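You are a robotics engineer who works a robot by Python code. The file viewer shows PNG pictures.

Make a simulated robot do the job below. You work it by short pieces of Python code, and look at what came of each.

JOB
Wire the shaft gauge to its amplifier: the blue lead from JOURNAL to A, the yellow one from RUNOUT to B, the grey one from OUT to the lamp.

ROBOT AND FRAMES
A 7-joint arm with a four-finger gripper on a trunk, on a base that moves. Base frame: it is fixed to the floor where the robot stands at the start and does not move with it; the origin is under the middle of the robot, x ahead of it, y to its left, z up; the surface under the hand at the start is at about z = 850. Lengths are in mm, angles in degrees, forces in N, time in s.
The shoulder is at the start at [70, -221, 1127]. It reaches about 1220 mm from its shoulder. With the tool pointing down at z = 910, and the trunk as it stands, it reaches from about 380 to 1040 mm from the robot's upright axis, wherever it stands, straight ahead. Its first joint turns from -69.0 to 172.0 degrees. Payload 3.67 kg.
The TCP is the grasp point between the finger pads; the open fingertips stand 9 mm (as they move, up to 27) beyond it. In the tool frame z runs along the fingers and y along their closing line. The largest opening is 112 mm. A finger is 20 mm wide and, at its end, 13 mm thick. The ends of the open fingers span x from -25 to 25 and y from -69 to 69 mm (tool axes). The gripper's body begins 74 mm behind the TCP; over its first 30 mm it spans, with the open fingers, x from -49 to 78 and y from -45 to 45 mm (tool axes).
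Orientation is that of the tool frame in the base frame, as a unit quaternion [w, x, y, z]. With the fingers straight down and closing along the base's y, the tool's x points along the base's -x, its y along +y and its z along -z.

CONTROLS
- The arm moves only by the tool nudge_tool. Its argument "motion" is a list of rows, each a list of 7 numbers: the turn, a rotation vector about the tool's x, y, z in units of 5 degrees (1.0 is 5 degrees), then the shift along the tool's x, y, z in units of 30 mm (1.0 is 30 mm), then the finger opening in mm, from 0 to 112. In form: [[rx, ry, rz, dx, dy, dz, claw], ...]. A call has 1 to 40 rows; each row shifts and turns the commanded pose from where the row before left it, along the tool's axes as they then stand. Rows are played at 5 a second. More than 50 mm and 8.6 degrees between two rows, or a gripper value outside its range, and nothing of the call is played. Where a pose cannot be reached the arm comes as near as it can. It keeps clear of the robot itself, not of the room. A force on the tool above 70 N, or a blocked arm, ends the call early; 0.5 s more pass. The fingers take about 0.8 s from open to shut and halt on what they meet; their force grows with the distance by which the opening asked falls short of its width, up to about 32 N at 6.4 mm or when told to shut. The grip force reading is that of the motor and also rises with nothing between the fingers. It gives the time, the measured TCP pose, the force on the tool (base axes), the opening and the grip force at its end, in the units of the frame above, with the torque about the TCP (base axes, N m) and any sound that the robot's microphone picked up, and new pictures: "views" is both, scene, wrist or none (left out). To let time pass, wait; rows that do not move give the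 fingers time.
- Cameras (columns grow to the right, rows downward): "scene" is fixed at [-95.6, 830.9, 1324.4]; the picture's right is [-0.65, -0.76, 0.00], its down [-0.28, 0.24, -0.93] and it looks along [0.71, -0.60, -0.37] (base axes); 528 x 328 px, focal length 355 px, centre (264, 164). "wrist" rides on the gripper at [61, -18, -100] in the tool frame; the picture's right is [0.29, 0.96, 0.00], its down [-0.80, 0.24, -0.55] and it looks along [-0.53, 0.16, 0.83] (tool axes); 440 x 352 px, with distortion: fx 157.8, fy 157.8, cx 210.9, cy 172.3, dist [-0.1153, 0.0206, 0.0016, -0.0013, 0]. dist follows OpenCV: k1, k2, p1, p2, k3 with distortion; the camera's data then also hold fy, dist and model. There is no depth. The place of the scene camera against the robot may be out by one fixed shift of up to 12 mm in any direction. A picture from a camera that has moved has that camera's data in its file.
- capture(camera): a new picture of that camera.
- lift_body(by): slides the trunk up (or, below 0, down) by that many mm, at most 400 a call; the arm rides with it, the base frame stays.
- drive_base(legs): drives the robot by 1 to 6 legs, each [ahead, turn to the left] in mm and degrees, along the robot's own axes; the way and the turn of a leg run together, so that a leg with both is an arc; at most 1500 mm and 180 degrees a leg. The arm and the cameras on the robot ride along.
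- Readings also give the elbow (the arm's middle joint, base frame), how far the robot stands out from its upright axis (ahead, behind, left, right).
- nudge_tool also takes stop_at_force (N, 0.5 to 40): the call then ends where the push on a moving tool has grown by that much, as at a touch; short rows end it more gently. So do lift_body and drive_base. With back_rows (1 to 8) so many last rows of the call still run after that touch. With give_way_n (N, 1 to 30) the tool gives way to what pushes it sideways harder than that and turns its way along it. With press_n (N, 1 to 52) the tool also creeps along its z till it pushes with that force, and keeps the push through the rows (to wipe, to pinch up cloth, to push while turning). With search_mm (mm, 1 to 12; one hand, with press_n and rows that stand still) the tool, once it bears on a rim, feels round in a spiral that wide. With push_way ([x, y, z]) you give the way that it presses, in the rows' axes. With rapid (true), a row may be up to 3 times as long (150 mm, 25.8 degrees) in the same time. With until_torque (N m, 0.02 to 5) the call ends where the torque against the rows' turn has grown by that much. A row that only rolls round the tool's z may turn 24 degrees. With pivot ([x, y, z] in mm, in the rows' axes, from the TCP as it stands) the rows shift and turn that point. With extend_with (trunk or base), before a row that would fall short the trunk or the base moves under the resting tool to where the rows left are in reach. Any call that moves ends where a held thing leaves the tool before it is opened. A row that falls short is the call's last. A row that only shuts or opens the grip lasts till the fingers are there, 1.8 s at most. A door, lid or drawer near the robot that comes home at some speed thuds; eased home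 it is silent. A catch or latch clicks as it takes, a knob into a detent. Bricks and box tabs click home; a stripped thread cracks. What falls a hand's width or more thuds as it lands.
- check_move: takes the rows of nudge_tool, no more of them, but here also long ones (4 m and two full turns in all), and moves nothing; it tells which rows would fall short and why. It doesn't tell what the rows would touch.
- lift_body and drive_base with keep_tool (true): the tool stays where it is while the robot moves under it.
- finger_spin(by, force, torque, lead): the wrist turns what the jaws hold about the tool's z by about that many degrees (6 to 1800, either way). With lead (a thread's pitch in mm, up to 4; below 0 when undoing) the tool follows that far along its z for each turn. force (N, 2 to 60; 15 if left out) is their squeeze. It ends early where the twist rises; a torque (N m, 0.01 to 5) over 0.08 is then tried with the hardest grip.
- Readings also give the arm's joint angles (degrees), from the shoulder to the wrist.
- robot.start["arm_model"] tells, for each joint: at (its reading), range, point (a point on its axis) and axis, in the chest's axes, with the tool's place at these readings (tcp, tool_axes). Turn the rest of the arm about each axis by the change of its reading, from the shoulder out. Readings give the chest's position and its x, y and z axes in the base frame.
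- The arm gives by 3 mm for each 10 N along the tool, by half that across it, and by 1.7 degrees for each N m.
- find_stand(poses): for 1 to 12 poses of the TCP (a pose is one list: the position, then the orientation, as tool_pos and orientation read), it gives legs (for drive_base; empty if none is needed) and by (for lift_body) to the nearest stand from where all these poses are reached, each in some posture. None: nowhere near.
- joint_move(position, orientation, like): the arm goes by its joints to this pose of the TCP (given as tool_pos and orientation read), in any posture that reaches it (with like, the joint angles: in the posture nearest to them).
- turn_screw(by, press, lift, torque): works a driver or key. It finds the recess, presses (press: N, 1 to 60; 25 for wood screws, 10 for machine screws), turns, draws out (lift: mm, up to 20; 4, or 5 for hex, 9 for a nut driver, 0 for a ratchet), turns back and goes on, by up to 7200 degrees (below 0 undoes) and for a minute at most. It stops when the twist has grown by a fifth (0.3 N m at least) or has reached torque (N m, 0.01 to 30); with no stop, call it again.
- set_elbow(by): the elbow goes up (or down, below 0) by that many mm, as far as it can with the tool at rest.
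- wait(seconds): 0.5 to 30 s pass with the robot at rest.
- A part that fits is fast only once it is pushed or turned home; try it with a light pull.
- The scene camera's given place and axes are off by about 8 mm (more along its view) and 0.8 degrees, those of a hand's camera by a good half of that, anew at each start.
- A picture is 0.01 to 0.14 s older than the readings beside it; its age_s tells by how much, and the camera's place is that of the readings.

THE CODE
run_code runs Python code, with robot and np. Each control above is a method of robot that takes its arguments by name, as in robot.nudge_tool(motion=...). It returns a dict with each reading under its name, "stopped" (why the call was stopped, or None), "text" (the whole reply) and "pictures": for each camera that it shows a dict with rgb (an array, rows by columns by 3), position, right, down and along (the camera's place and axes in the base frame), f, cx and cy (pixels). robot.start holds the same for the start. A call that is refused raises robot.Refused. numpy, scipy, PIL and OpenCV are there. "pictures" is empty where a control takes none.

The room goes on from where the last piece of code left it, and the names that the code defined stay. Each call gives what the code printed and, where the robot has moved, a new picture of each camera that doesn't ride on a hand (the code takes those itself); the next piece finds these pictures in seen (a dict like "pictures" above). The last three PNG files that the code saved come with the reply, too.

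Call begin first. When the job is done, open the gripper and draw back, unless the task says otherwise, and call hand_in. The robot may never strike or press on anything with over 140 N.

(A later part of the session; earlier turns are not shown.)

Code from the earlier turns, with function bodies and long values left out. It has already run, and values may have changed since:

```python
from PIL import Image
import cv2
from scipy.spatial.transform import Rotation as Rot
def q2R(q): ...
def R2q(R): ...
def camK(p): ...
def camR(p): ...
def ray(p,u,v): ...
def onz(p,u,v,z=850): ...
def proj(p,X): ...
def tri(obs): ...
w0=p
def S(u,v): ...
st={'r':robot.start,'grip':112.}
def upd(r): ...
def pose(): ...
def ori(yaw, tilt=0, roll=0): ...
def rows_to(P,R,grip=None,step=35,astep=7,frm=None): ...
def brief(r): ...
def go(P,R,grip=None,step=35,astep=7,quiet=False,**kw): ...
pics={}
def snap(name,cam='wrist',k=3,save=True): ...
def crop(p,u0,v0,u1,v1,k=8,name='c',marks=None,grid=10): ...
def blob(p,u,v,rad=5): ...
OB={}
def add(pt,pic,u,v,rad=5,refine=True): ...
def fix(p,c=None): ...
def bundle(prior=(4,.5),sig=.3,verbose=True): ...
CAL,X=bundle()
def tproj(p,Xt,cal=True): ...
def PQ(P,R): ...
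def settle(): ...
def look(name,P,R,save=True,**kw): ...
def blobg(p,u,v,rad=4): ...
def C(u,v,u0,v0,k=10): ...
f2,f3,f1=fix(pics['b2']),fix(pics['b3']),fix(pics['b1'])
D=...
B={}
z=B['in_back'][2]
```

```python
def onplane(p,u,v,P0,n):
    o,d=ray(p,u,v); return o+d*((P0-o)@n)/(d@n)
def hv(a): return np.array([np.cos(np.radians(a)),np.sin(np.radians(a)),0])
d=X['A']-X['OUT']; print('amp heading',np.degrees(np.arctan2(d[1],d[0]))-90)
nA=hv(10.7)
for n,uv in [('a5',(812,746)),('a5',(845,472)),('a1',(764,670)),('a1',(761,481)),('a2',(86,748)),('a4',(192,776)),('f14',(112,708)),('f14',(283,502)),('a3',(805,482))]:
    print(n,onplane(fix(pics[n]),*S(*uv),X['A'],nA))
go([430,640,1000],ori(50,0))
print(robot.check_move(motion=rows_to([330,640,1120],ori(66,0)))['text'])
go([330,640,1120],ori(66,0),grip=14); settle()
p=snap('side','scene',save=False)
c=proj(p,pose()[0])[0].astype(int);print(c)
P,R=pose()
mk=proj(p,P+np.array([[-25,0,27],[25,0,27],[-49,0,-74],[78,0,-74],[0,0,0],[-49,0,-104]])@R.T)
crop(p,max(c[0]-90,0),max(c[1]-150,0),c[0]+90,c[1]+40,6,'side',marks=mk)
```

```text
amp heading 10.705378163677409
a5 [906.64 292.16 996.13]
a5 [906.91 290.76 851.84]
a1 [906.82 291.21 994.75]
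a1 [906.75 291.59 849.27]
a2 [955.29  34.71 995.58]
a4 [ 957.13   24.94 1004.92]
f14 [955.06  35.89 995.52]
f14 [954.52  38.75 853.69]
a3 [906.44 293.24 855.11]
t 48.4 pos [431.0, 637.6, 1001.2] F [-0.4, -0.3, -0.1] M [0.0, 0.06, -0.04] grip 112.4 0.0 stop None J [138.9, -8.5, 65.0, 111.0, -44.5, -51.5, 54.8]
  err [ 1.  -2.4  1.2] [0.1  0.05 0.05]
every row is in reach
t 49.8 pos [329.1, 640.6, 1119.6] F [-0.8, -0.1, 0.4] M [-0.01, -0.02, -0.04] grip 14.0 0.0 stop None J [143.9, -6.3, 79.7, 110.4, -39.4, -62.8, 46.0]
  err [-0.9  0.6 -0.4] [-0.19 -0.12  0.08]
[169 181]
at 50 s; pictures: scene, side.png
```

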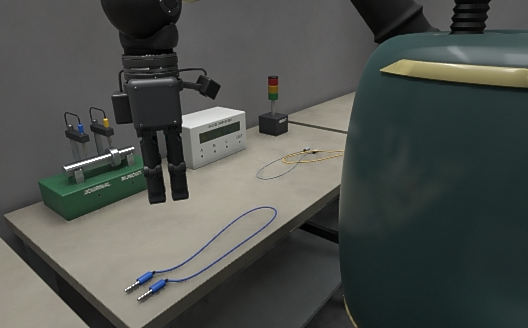

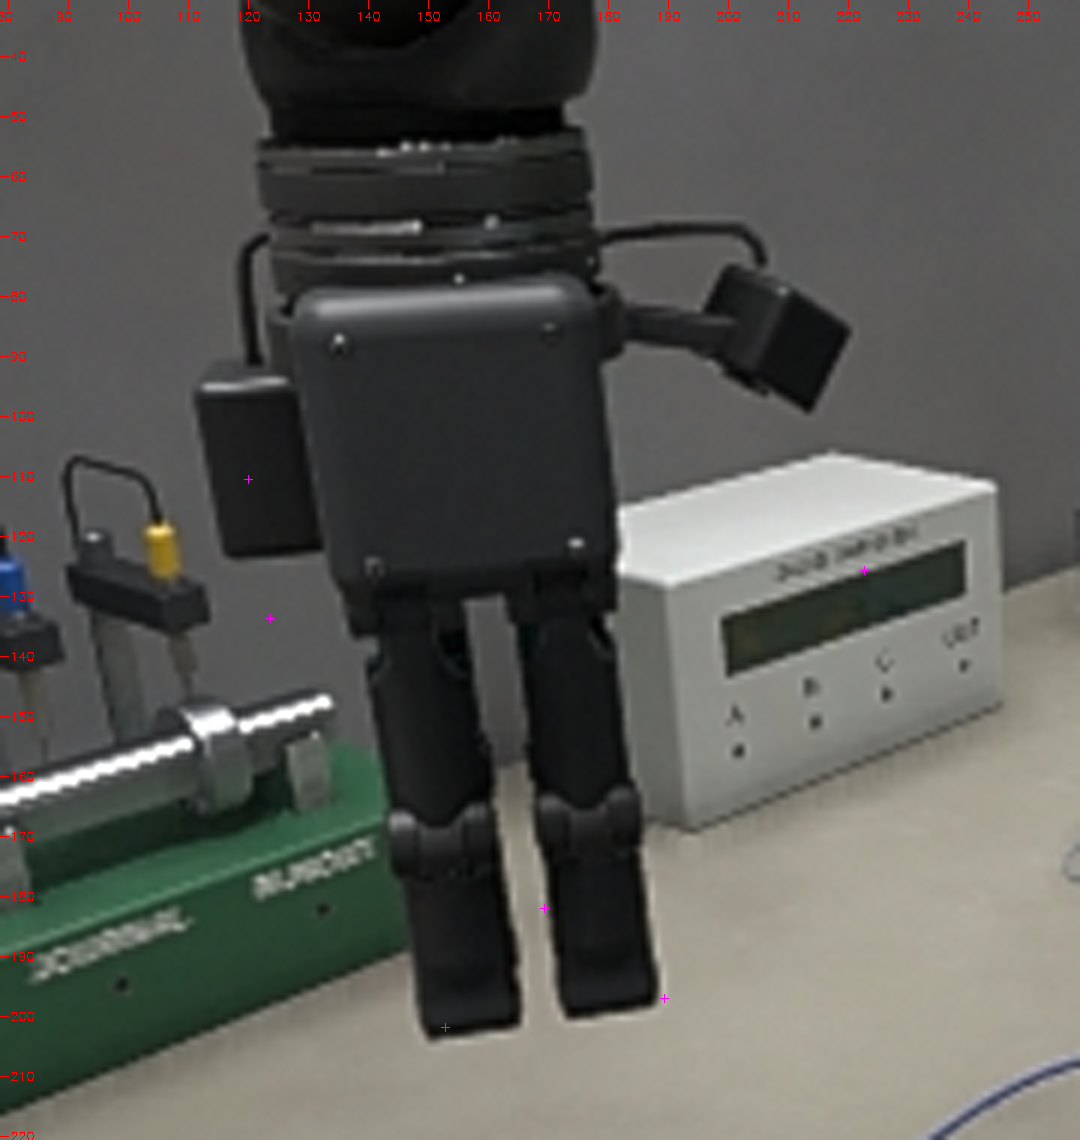

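```python
def topview(p,c,yaw,z,half=(70,60),k=7,name='top',polys=None):
    # picture up = heading yaw, picture left = left of heading; grid every 10 mm
    f=hv(yaw);l=hv(yaw+90);c=np.array([c[0],c[1],z],float)
    H,W=2*half[0]*k,2*half[1]*k
    yy,xx=np.mgrid[0:H,0:W]
    Xw=c+((H/2-yy)/k)[...,None]*f+((W/2-xx)/k)[...,None]*l
    cc=(Xw-p['position'])@camR(p); x=cc[...,0]/cc[...,2];y=cc[...,1]/cc[...,2]
    k1,k2,p1,p2,k3=p.get('dist',np.zeros(5));r2=x*x+y*y;g=1+k1*r2+k2*r2*r2
    u=p['f']*(x*g+2*p1*x*y+p2*(r2+2*x*x))+p['cx'];v=p['f']*(y*g+p1*(r2+2*y*y)+2*p2*x*y)+p['cy']
    im=cv2.remap(p['rgb'],u.astype('f4'),v.astype('f4'),cv2.INTER_CUBIC).copy()
    t=lambda a,b:(int(W/2-b*k),int(H/2-a*k))
    step=10 if k>=3 else 50
    for a in range(-(half[0]//step)*step,half[0]+1,step):
        for b in range(-(half[1]//step)*step,half[1]+1,step): cv2.circle(im,t(a,b),1,(255,0,0),-1)
        cv2.putText(im,str(a),(2,t(a,0)[1]+4),0,.4,(255,0,0),1)
    for b in range(-(half[1]//step)*step,half[1]+1,step): cv2.putText(im,str(b),(t(0,b)[0]-8,12),0,.4,(255,0,0),1)
    cv2.line(im,t(half[0],0),t(-half[0],0),(255,0,255),1);cv2.line(im,t(0,-half[1]),t(0,half[1]),(255,0,255),1)
    for (a0,a1,b0,b1) in polys or []: cv2.rectangle(im,t(a0,b0),t(a1,b1),(0,255,0),1)
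    if name: Image.fromarray(im).save(name+'.png')
    return im
def feet(op,prot=7,off=0):
    return [(-prot-a,-prot-a-20,off+s*op/2,off+s*(op/2+13)) for a in (0,30) for s in (-1,1)]
a=topview(f2,B['in_front'],103,855,name=None,polys=feet(34));b=topview(f3,B['in_front'],103,855,name=None,polys=feet(34))
Image.fromarray(np.hstack([a,b])).save('top.png')
```

```text
at 50 s; pictures: top.png
```

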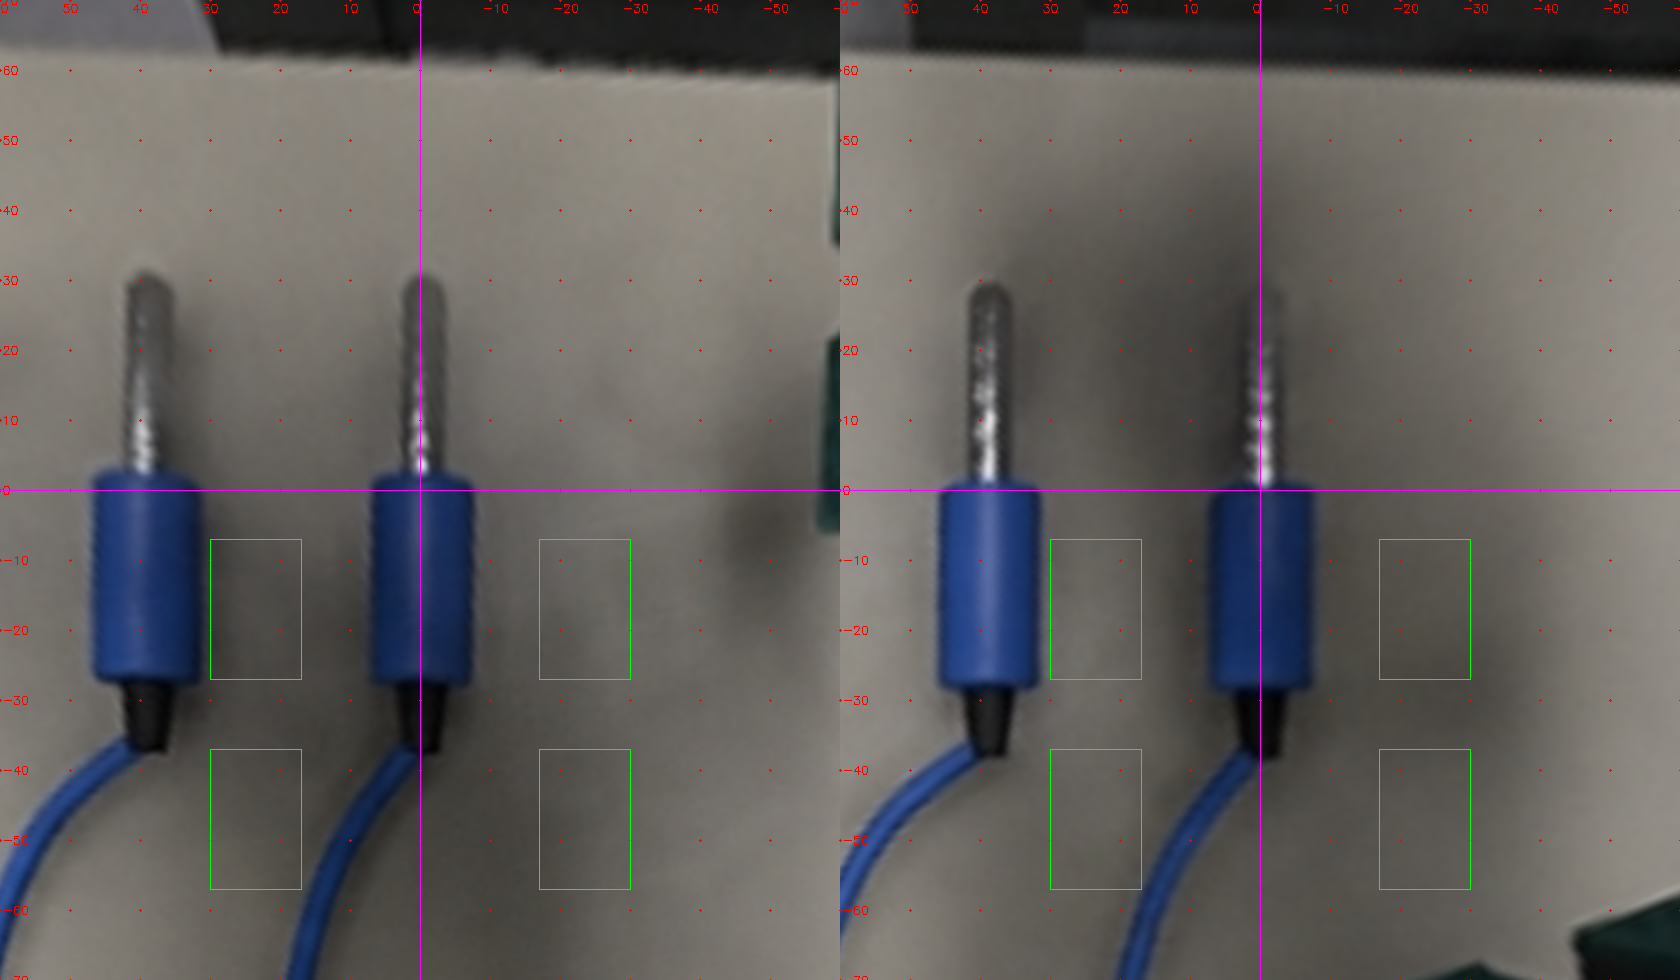

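```python
def err(P,R):
    p,Rn=pose(); return p-np.array(P),np.degrees(Rot.from_matrix(Rn@R.T).as_rotvec())
def goP(P,R,grip=None,tol=.4,n=3,**kw):
    for i in range(n):
        r=go(P,R,grip,quiet=True,**kw)
        if r['stopped']: print('STOP',r['text']); break
        settle(); e,a=err(P,R)
        if np.linalg.norm(e)<tol and np.linalg.norm(a)<.3: break
    brief(st['r']); print('  err',*err(P,R)); return r
def tcp_for(Pw,R,pt): return np.array(Pw,float)-R@np.array(pt,float)
Rg=ori(103,3)
go([480,620,960],Rg,grip=34)
spot=B['in_front']-hv(103+90)*70-hv(103)*32
goP([spot[0],spot[1],886],Rg)
r=go([spot[0],spot[1],868],Rg,step=1.5,stop_at_force=3); print(r['text'])
r=settle(); brief(r)
P,R=pose(); print('rear corner',P+R@[25,0,27])
```

```text
t 52.2 pos [479.7, 619.6, 961.4] F [-0.1, 0.8, 0.4] M [0.01, -0.03, -0.02] grip 34.0 0.1 stop None J [125.6, -1.0, 67.3, 112.4, -61.9, -55.8, 8.8]
  err [-0.3 -0.4  1.4] [-0.12 -0.27 -0.09]
t 55.9 pos [557.8, 643.3, 885.5] F [-0.5, 0.2, -0.1] M [0.03, -0.02, 0.01] grip 34.0 0.1 stop None J [118.1, -2.6, 61.2, 103.6, -65.4, -54.3, 2.3]
  err [ 0.94 -0.09 -0.5 ] [-0.13 -0.11 -0.09]
t 57.9 pos [557.2, 644.3, 879.0] F [-0.3, -0.2, 1.0] M [-0.01, 0.01, 0.0] grip 34.0 0.0 stop stopped in row 8: the force on the tool changed by as much as was asked; the commanded pose now lies on the row's line, as far along as the tool got J [117.3, -2.7, 61.0, 103.6, -66.4, -54.2, 2.8]
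  err [ 0.34  0.91 11.  ] [-0.13 -0.11  0.  ]
time: 57.9
tool_pos: [557.2, 644.3, 879.0]
orientation: [-0.016, 0.782, -0.622, -0.019]
ft_force: [-0.3, -0.2, 1.0]
moment: [-0.01, 0.01, 0.0]
grip_width: 34.0
grip_force: 0.0
joint angles: [117.3, -2.7, 61.0, 103.6, -66.4, -54.2, 2.8]
elbow: [636.7, 229.2, 1352.1]
joints allow a turn about the tool's z of: [130.0, -180.0]
trunk travel left (down, up): [-575.0, 265.0]
robot x, y, heading: [74.8, 260.9, 13.7]
stands out: [640.0, 280.0, 303.0, 300.0]
chest position: [75.3, 261.4, 1126.8]
chest axes: [[0.9718, 0.2358, -0.0002], [-0.2358, 0.9718, 0.0001], [0.0002, 0.0, 1.0]]
stopped in row 8: the force on the tool changed by as much as was asked; the commanded pose now lies on the row's line, as far along as the tool got
t 58.4 pos [557.2, 644.3, 879.0] F [-0.3, 1.0, 1.0] M [0.0, 0.02, -0.01] grip 34.0 0.0 stop None J [117.3, -2.7, 61.0, 103.6, -66.4, -54.2, 2.8]
rear corner [562.55 621.29 850.79]
at 58 s; pictures: scene
```

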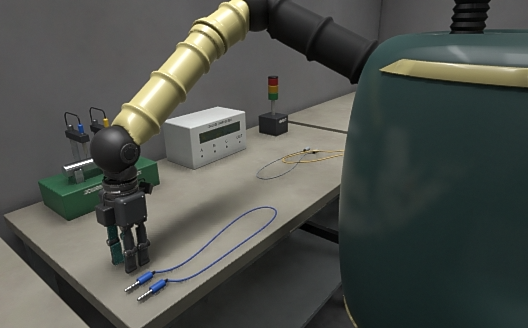

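```python
for i in range(2):
    upd(robot.nudge_tool(motion=[[0,0,0,0,0,0.6/30,34]]+[[0,0,0,0,0,0,34]]*3)); brief(st['r'])
P,R=pose(); go(P+[0,0,30],Rg)
Pf=B['in_front']+hv(103)*1.0; Pf[2]=857.3
G=tcp_for(Pf,Rg,[-31,0,22.5]); print(G)
goP([G[0],G[1],905],Rg)
p=snap('b4',save=False)
a=topview(fix(p),Pf,103,857.3,name=None,polys=feet(34))
b=crop(p,150,80,290,220,7,None)
Image.fromarray(np.hstack([a,b])).save('top.png')
```

```text
t 59.2 pos [557.4, 642.9, 877.5] F [-0.6, 0.9, 0.2] M [-0.02, -0.01, -0.02] grip 34.0 0.1 stop None J [117.3, -2.7, 61.0, 103.8, -66.4, -54.1, 2.9]
t 60.1 pos [557.4, 642.9, 877.5] F [-0.1, -0.6, 3.0] M [-0.08, -0.01, -0.02] grip 34.5 0.3 stop None J [117.3, -2.7, 61.0, 103.7, -66.4, -54.2, 2.9]
t 60.8 pos [555.2, 642.1, 908.8] F [-0.4, 0.1, 0.6] M [-0.02, 0.0, 0.0] grip 34.0 0.1 stop None J [119.2, -1.5, 62.6, 104.0, -64.0, -55.5, 1.6]
  err [-2.2 -0.8  1.3] [0.06 0.32 0.01]
[488.46 628.48 878.15]
t 64.0 pos [488.2, 629.3, 904.8] F [0.0, -0.4, 0.0] M [0.0, -0.03, -0.03] grip 34.0 0.0 stop None J [122.1, -3.9, 63.5, 110.7, -65.2, -52.7, 9.4]
  err [-0.26  0.82 -0.2 ] [-0.45 -0.16  0.32]
at 64 s; pictures: scene, top.png
```

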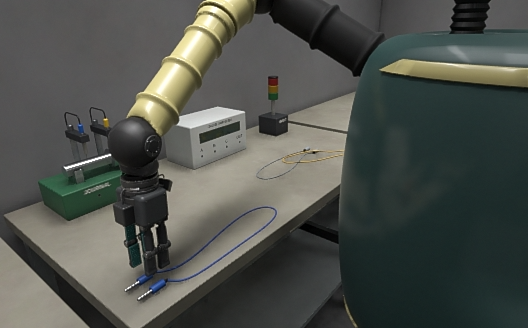

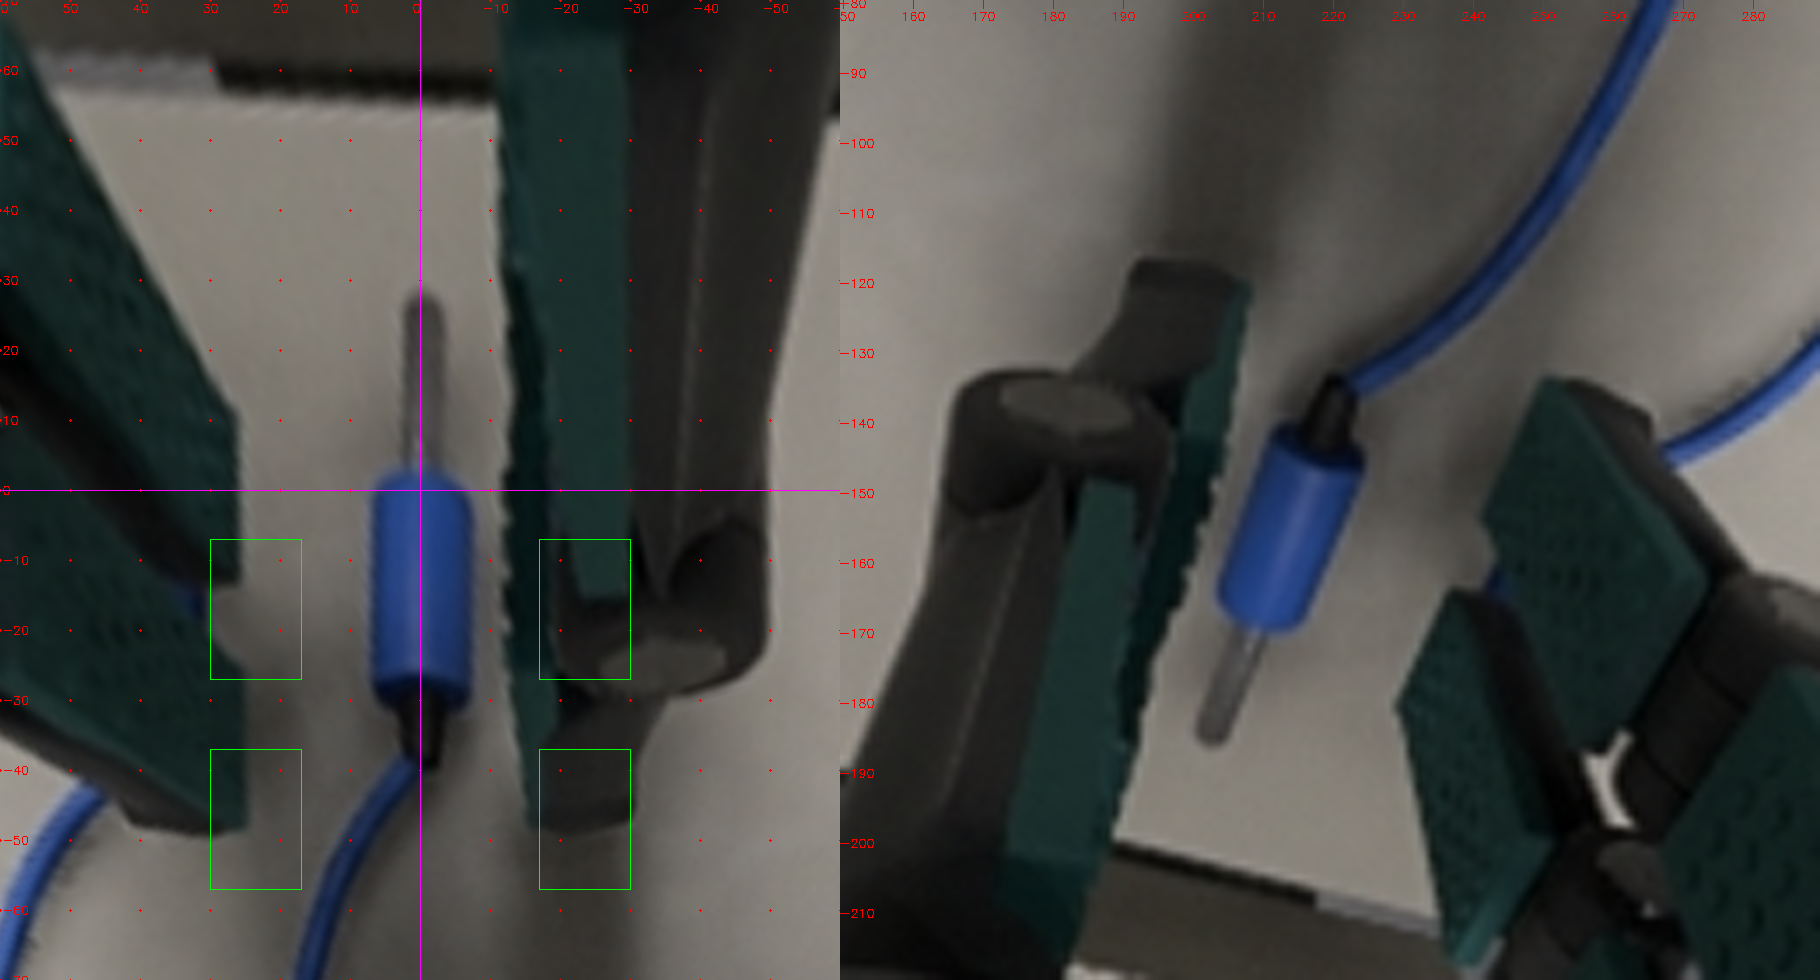

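```python
ZT=849.3
r=go([G[0],G[1],878.6],Rg,step=4,stop_at_force=5); settle(); brief(st['r']); print(err([G[0],G[1],878.6],Rg))
p=snap('b5',save=False)
Pf[2]=856.4
a=topview(fix(p),Pf,103,856.4,name=None,polys=feet(34,6))
b=crop(p,150,100,290,240,7,None)
Image.fromarray(np.hstack([a,b])).save('top.png')
```

```text
t 65.7 pos [487.0, 627.5, 877.7] F [-0.9, 0.0, 1.5] M [-0.02, 0.04, 0.0] grip 34.0 0.1 stop None J [120.9, -4.7, 61.6, 111.1, -67.4, -50.1, 11.1]
  err [-1.46 -0.98 -0.9 ] [ 0.1   0.   -0.25]
t 66.2 pos [487.2, 627.6, 877.7] F [0.2, 0.7, 0.1] M [-0.04, 0.01, -0.01] grip 34.3 0.2 stop None J [120.9, -4.7, 61.6, 111.0, -67.4, -50.1, 11.1]
(array([-1.26, -0.88, -0.9 ]), array([ 0.1 , -0.  , -0.09]))
at 66 s; pictures: scene, top.png
```

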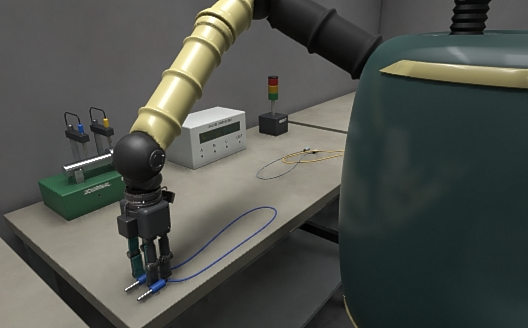

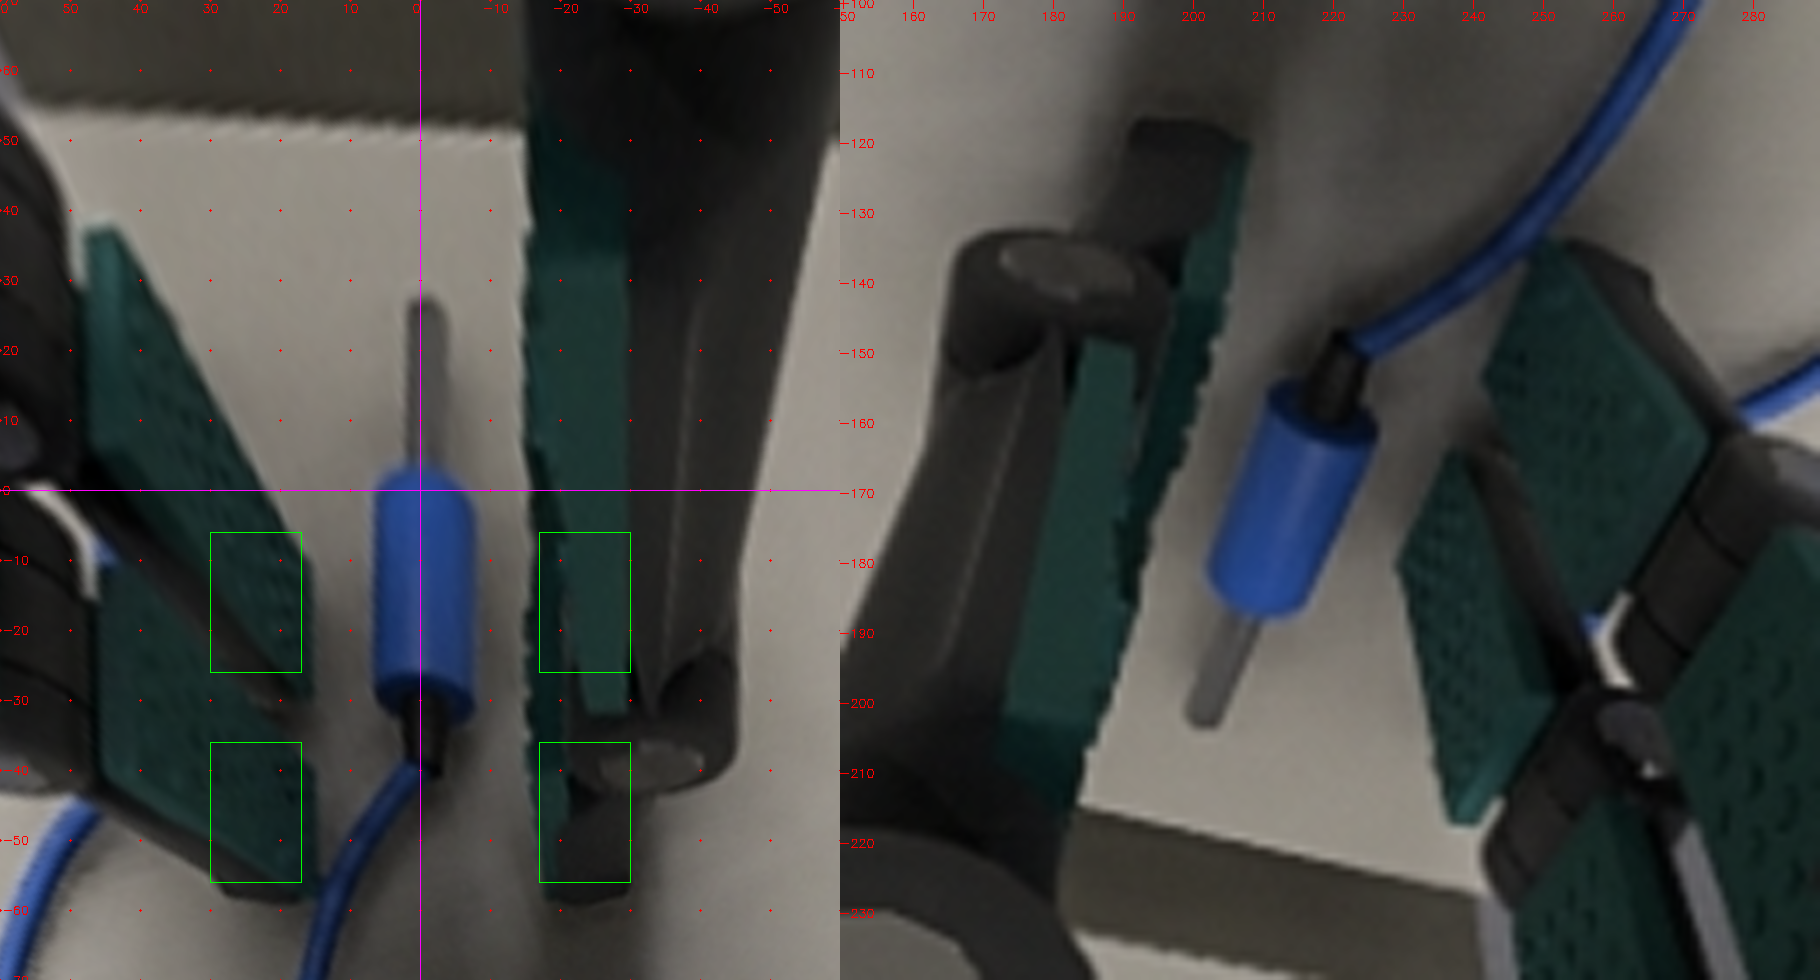

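```python
def grip(*gs,dy=0):
    rows=[[0,0,0,0,(dy/30 if i==0 else 0),0,float(g)] for i,g in enumerate(gs)]
    r=upd(robot.nudge_tool(motion=rows)); st['grip']=float(gs[-1]); brief(r); return r
grip(28,22,17,12,0,0,dy=-1.2)
p1=snap('b6',save=False)
P,R=pose(); go(P+[0,0,35],Rg,step=10); settle()
p2=snap('b7',save=False)
Image.fromarray(np.hstack([crop(p,170,110,270,230,8,None) for p in (p1,p2)])).save('c.png')
```

```text
t 67.6 pos [488.3, 628.1, 877.6] F [0.6, -0.2, 0.5] M [0.04, -0.03, 0.02] grip 14.9 31.1 stop None J [120.8, -4.9, 61.6, 110.8, -67.2, -50.3, 10.8]
t 68.8 pos [487.9, 629.6, 914.3] F [-0.4, 0.4, 0.2] M [0.0, -0.03, -0.04] grip 14.9 31.0 stop None J [122.5, -3.4, 64.0, 110.8, -64.8, -52.9, 9.5]
  err [-0.4  1.5  1.7] [ 0.1  -0.   -0.09]
at 69 s; pictures: scene, c.png
```

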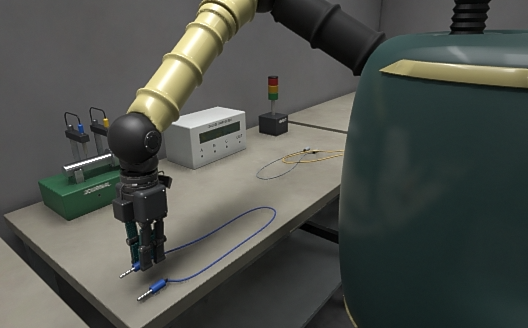

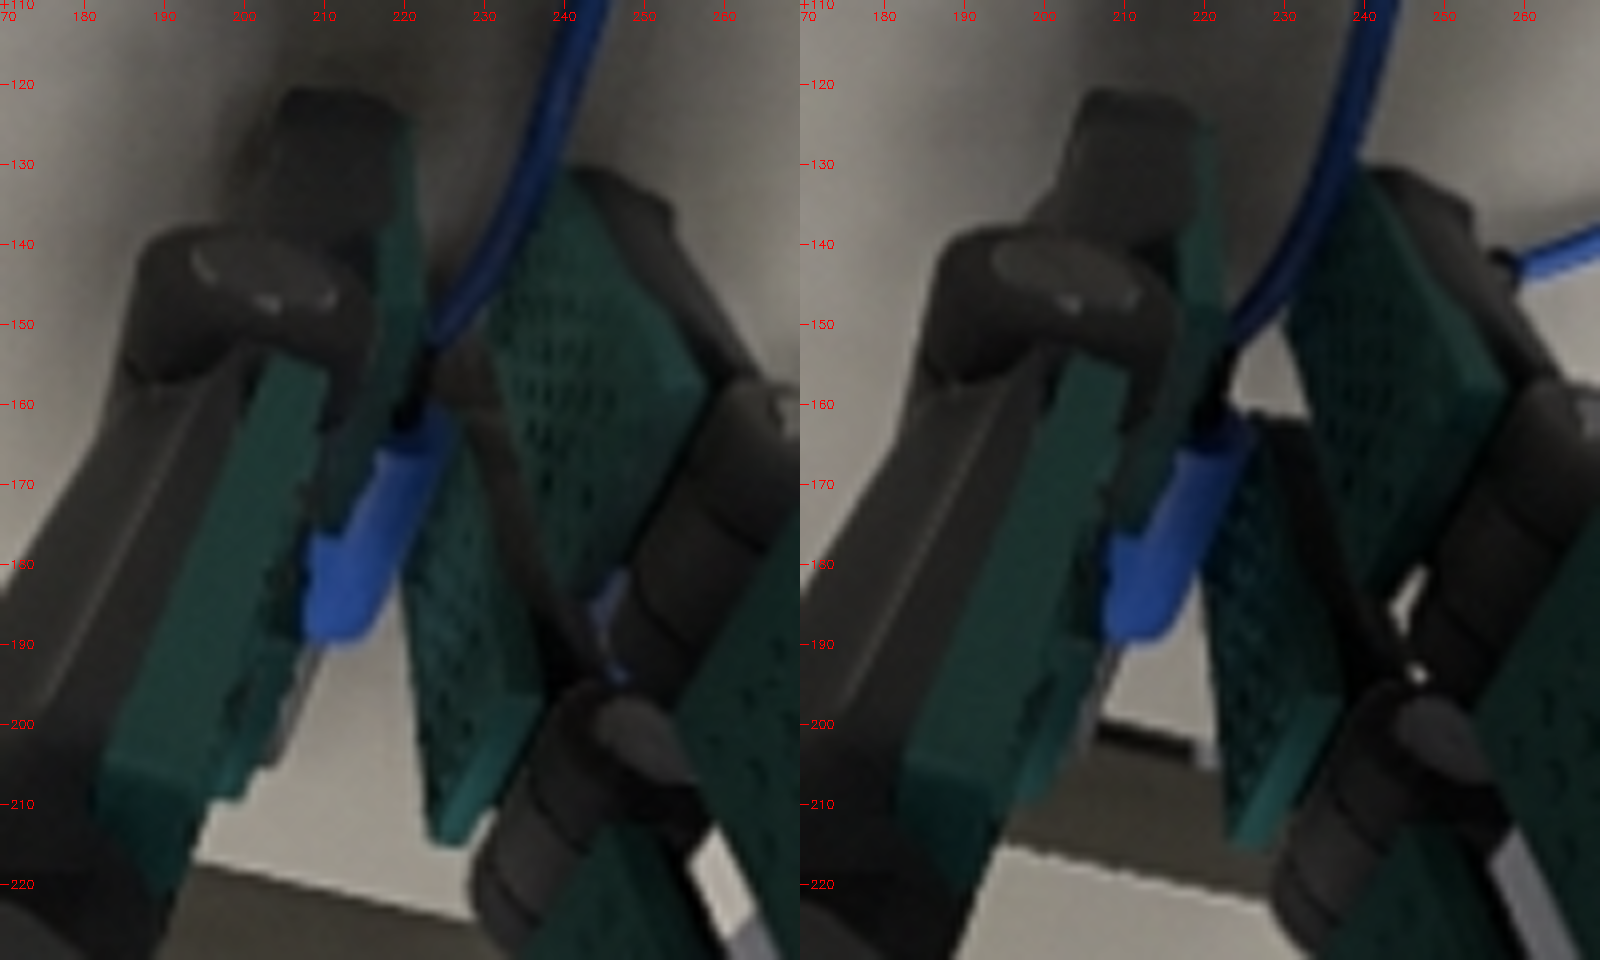

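```python
def plugmodel(front,dirv,L=30):
    front=np.array(front,float);dirv=np.array(dirv,float)/np.linalg.norm(dirv)
    a=np.cross(dirv,[0,1,0]);a/=np.linalg.norm(a);b=np.cross(dirv,a)
    pts=[]
    for s_,r_ in ((0,7.15),(-28,7.15),(L-2,3.17),(-38,2.2)):
        for t in np.linspace(0,2*np.pi,24,endpoint=False): pts.append(front+dirv*s_+r_*(a*np.cos(t)+b*np.sin(t)))
    pts.append(front+dirv*L)
    return np.array(pts)
def overlay(p,pts,box=(185,140,245,215),k=12,extra=None):
    im=crop(p,*box,k,None)
    for u,v in tproj(p,pts): cv2.circle(im,(int((u-box[0]+.5)*k),int((v-box[1]+.5)*k)),1,(255,255,0),-1)
    if extra is not None:
        for u,v in proj(fix(p),extra): cv2.drawMarker(im,(int((u-box[0]+.5)*k),int((v-box[1]+.5)*k)),(255,0,255),cv2.MARKER_CROSS,11,1)
    return im
P,R=pics['b6']['tool']
fr=R.T@(Pf-1.5*hv(103)-P); dv=R.T@hv(103); print(fr,dv)
fr[1]=0;dv[1]=0
Image.fromarray(np.hstack([overlay(pics[n],plugmodel(fr,dv)) for n in('b6','b7')])).save('c.png')
go([560,630,940],ori(70,3),step=20,astep=5)
go([700,590,925],ori(11,3),step=20,astep=5); settle()
snap('b8')
```

```text
[-29.78  -0.18  22.84] [-1.    0.    0.05]
t 71.1 pos [560.1, 630.1, 942.0] F [0.0, 0.2, -1.6] M [-0.01, 0.0, 0.03] grip 14.9 31.8 stop None J [126.5, -2.2, 59.7, 105.6, -57.9, -52.7, 31.3]
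  err [0.1 0.1 2. ] [-0.    0.2   0.05]
t 73.9 pos [700.0, 588.3, 923.8] F [-0.3, -0.7, 0.5] M [0.01, 0.02, -0.02] grip 14.9 31.1 stop None J [128.7, -2.8, 45.6, 96.8, -48.0, -49.5, 70.8]
  err [ 0.  -1.7 -1.2] [-0.17 -0.12  0.13]
at 74 s; pictures: scene, c.png, b8.png
```

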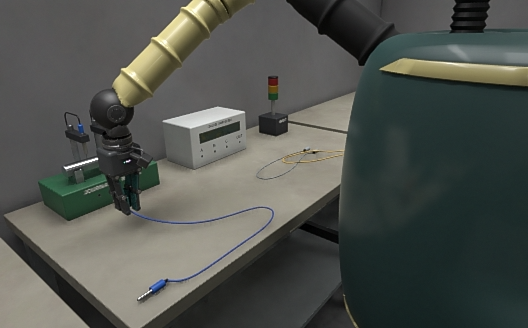

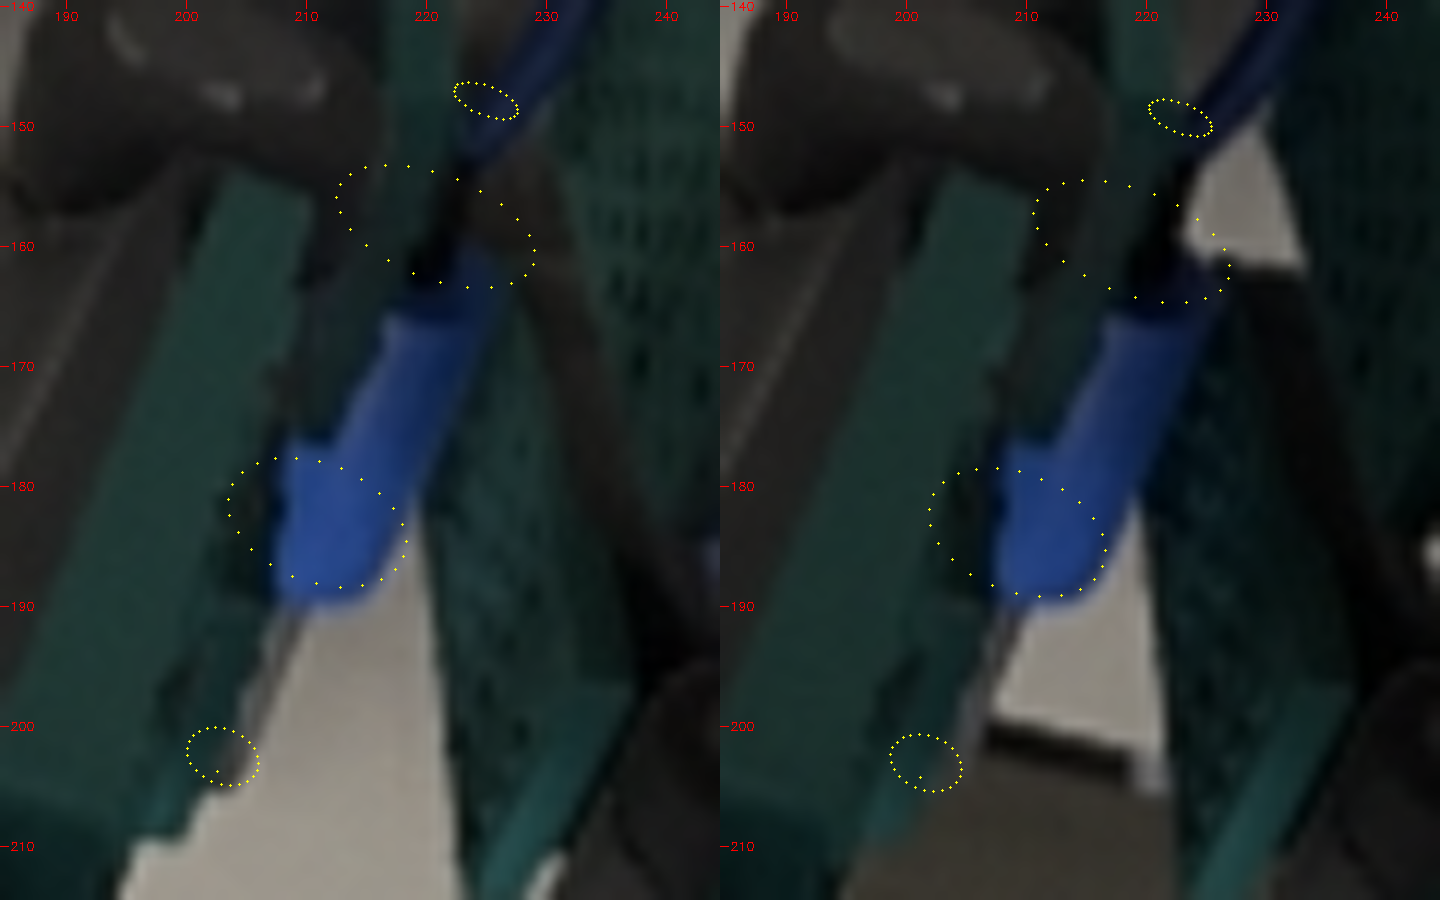

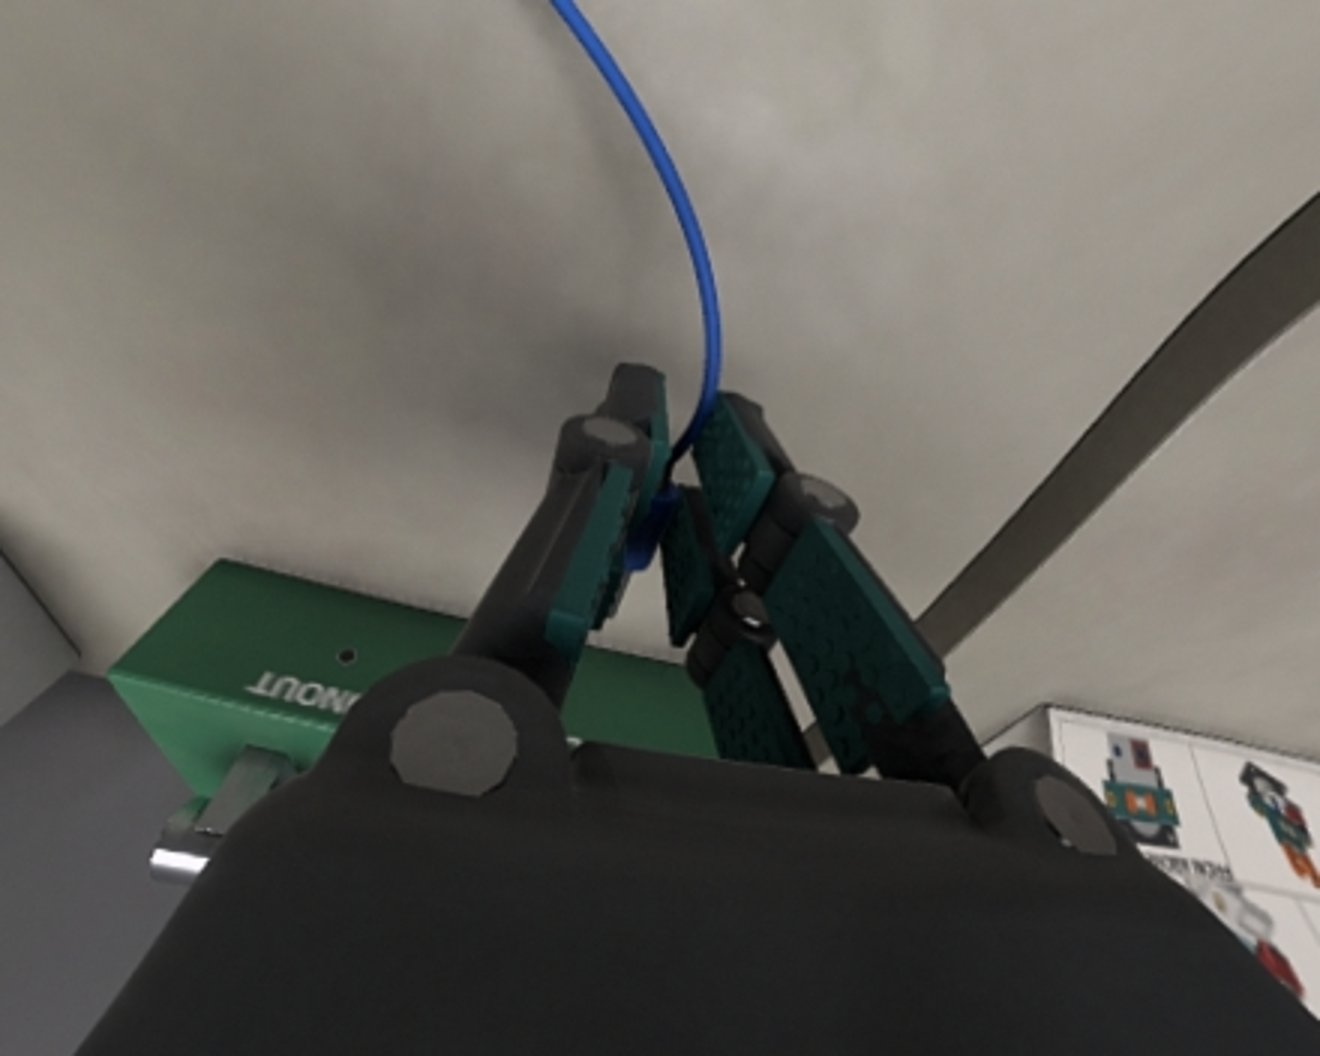

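```python
ps=[p for n,p in pics.items() if 'dist' in p]
cp=np.mean([p['tool'][1].T@(p['position']-p['tool'][0]) for p in ps],0)
cR=Rot.from_matrix([p['tool'][1].T@camR(p) for p in ps]).mean().as_matrix()
print(cp,np.std([p['tool'][1].T@(p['position']-p['tool'][0]) for p in ps],0))
def toolcam():
    q=dict(w0); q['position']=cp.copy(); q['right'],q['down'],q['along']=cR.T; q['tool']=(np.zeros(3),np.eye(3)); return fix(q)
TC=toolcam()
def tproj(p,Xt): return proj(TC,Xt)
def campose(p):
    R=camR(p)@cR.T; return p['position']-R@cp,R
SK={'J':np.array([847.0,614.6,887.5]),'R':np.array([865.9,516.3,887.5])}
HD=10.8; n=hv(HD); l=hv(HD+90); up=np.array([0,0,1.])
Ri=ori(HD,3)
fr=np.array([-31,0,22.]);dv=np.array([-1,0,.052]);tip=fr+30*dv
goP(tcp_for(SK['J']-n*25-l*8+up*0,Ri,tip),Ri,step=15); p1=snap('j1',save=False)
goP(tcp_for(SK['J']-n*5-l*8,Ri,tip),Ri,step=10); p2=snap('j2',save=False)
Image.fromarray(np.hstack([overlay(p,plugmodel(fr,dv),(180,150,240,230),12,SK['J']) for p in(p1,p2)])).save('c.png')
```

```text
[ 60.74 -19.07 -99.32] [0.72 0.72 1.04]
t 78.6 pos [762.4, 590.3, 908.5] F [0.5, -1.2, -0.5] M [-0.03, 0.05, 0.0] grip 14.9 31.0 stop None J [124.3, -2.0, 44.0, 89.4, -48.1, -51.5, 65.2]
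  err [-0.49 -0.11  0.66] [ 0.06 -0.1   0.34]
t 82.3 pos [784.0, 592.8, 907.7] F [0.3, -0.2, 0.0] M [-0.01, 0.0, -0.01] grip 14.9 31.6 stop None J [122.6, -1.9, 44.2, 86.0, -47.9, -53.6, 63.5]
  err [ 1.46 -1.36 -0.14] [-0.17  0.11 -0.24]
at 82 s; pictures: scene, c.png
```

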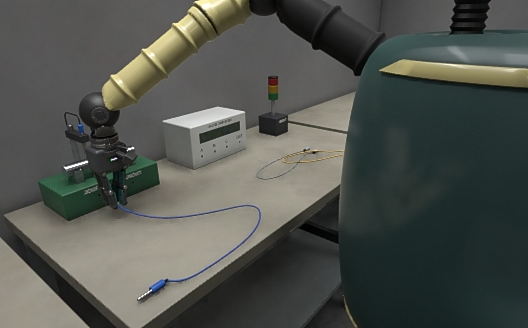

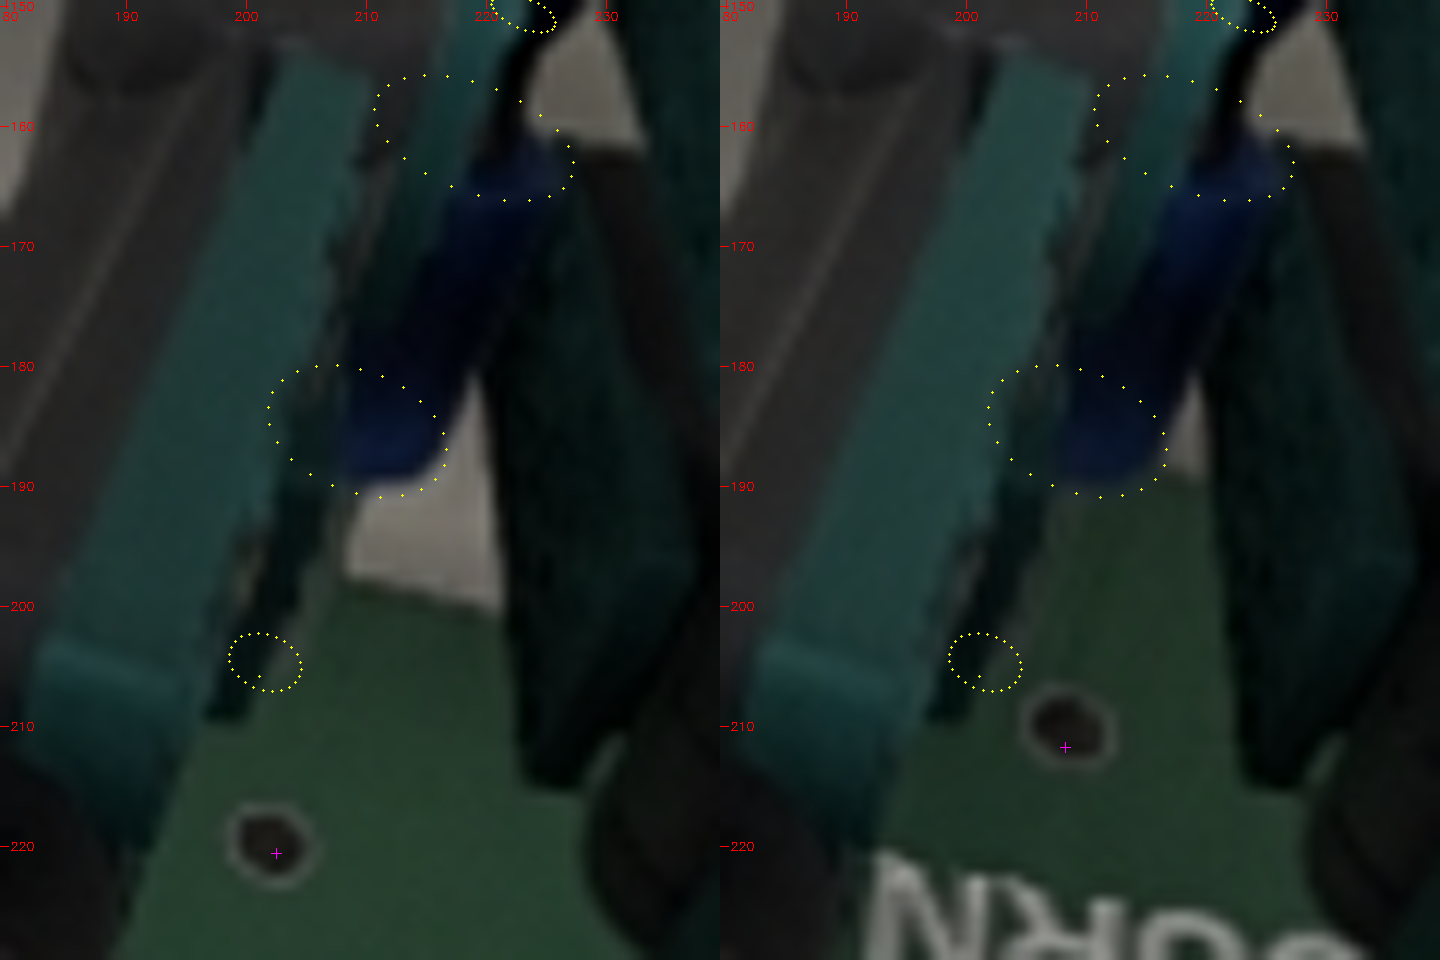

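```python
def shift(dw,grip=None,step=10,hold=0,show=True,**kw):
    P,R=pose(); d=R.T@np.array(dw,float); k=int(max(1,np.ceil(np.linalg.norm(d)/step)))
    g=st['grip'] if grip is None else grip; st['grip']=g
    rows=[[0,0,0,*[float(x) for x in d/k/30],float(g)]]*k+[[0,0,0,0,0,0,float(g)]]*hold
    r=upd(robot.nudge_tool(motion=rows,**kw))
    if show: brief(r)
    if 'sound' in r['text'] or 'click' in r['text']: print([x for x in r['text'].split('\n') if 'sound' in x or 'click' in x])
    return r
def rel(S_,tip_=None):
    P,R=pose(); t=P+R@(tip if tip_ is None else tip_)-S_; F=np.array(st['r']['ft_force'])
    print('   tip rel socket (in,left,up)',np.array([t@n,t@l,t[2]]),'F',np.array([F@n,F@l,F[2]]))
def holeoff(p,uv,S_):
    # where the hole lies on the face plane, relative to the tip, using the camera's own pose
    H=onplane(fix(p),*uv,S_,n); P,R=campose(p); t=P+R@tip
    return np.array([(H-t)@n,(H-t)@l,(H-t)[2]]),H
for nm,uv in (('j1',(202,219.8)),('j2',(208.5,210.2))):
    uv=blobg(pics[nm],*uv,4); print(uv,holeoff(pics[nm],uv,SK['J']))
```

```text
(np.float64(202.04732510288065), np.float64(219.8312757201646)) (array([24.93,  7.67, -1.57]), array([847.13, 613.92, 886.52]))
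(np.float64(208.30564944471266), np.float64(210.09753742153546)) (array([ 4.52,  9.06, -0.35]), array([847.01, 614.53, 885.2 ]))
at 82 s; pictures: none, as the robot has not moved
```

```python
shift(l*8.8-up*0.3,step=3,hold=2); rel(SK['J'])
r=shift(n*14,step=1.5,stop_at_force=4); rel(SK['J'])
p=snap('j3',save=False)
Image.fromarray(overlay(p,plugmodel(fr,dv),(180,150,240,230),12,SK['J'])).save('c.png')
```

```text
t 83.3 pos [783.6, 601.7, 907.5] F [0.3, 0.3, -1.1] M [-0.03, 0.02, -0.03] grip 14.9 31.7 stop None J [122.4, -2.7, 44.4, 85.1, -47.5, -53.9, 63.5]
   tip rel socket (in,left,up) [-2.59 -1.1  -0.48] F [ 0.35  0.24 -1.1 ]
t 84.6 pos [783.2, 600.0, 906.2] F [-1.4, -0.2, -0.3] M [0.02, 0.01, 0.02] grip 14.9 31.4 stop stopped in row 4: the force on the tool changed by as much as was asked; the commanded pose now lies on the row's line, as far along as the tool got J [122.3, -2.7, 44.3, 84.9, -47.4, -54.0, 63.3]
   tip rel socket (in,left,up) [-3.35 -2.69 -1.91] F [-1.41  0.07 -0.3 ]
at 85 s; pictures: scene, c.png
```

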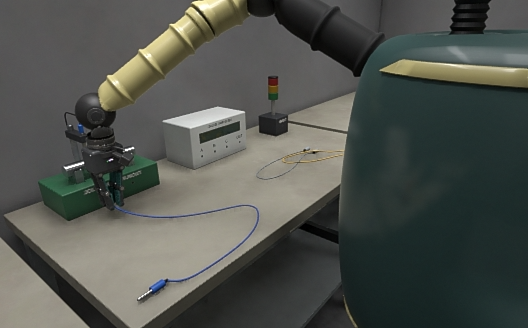

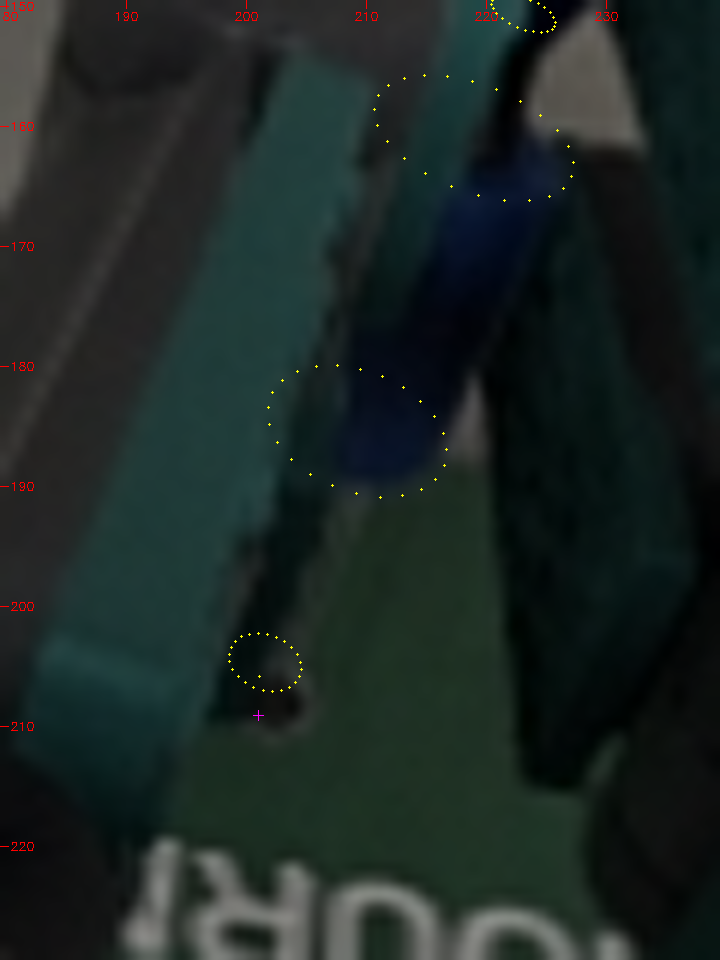

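```python
shift(-n*2,step=3,hold=0,show=False)
shift(up*3,step=3,hold=2); rel(SK['J'])
r=shift(n*12,step=1,stop_at_force=5); rel(SK['J'])
p=snap('j4',save=False)
Image.fromarray(overlay(p,plugmodel(fr,dv),(180,150,240,230),12,SK['J'])).save('c.png')
```

```text
t 85.9 pos [782.1, 601.4, 910.5] F [0.1, -0.7, 0.5] M [0.0, 0.03, -0.02] grip 14.9 32.3 stop None J [122.6, -2.7, 44.4, 85.1, -47.3, -54.0, 63.4]
   tip rel socket (in,left,up) [-4.12 -1.12  2.52] F [-0.03 -0.71  0.5 ]
t 88.5 pos [792.4, 603.9, 911.0] F [-2.1, -0.5, 0.0] M [-0.01, -0.02, -0.08] grip 14.9 30.8 stop None J [122.0, -2.9, 44.2, 83.4, -47.0, -54.6, 62.2]
   tip rel socket (in,left,up) [ 6.5  -0.47  3.14] F [-2.16 -0.1   0.  ]
at 89 s; pictures: scene, c.png
```

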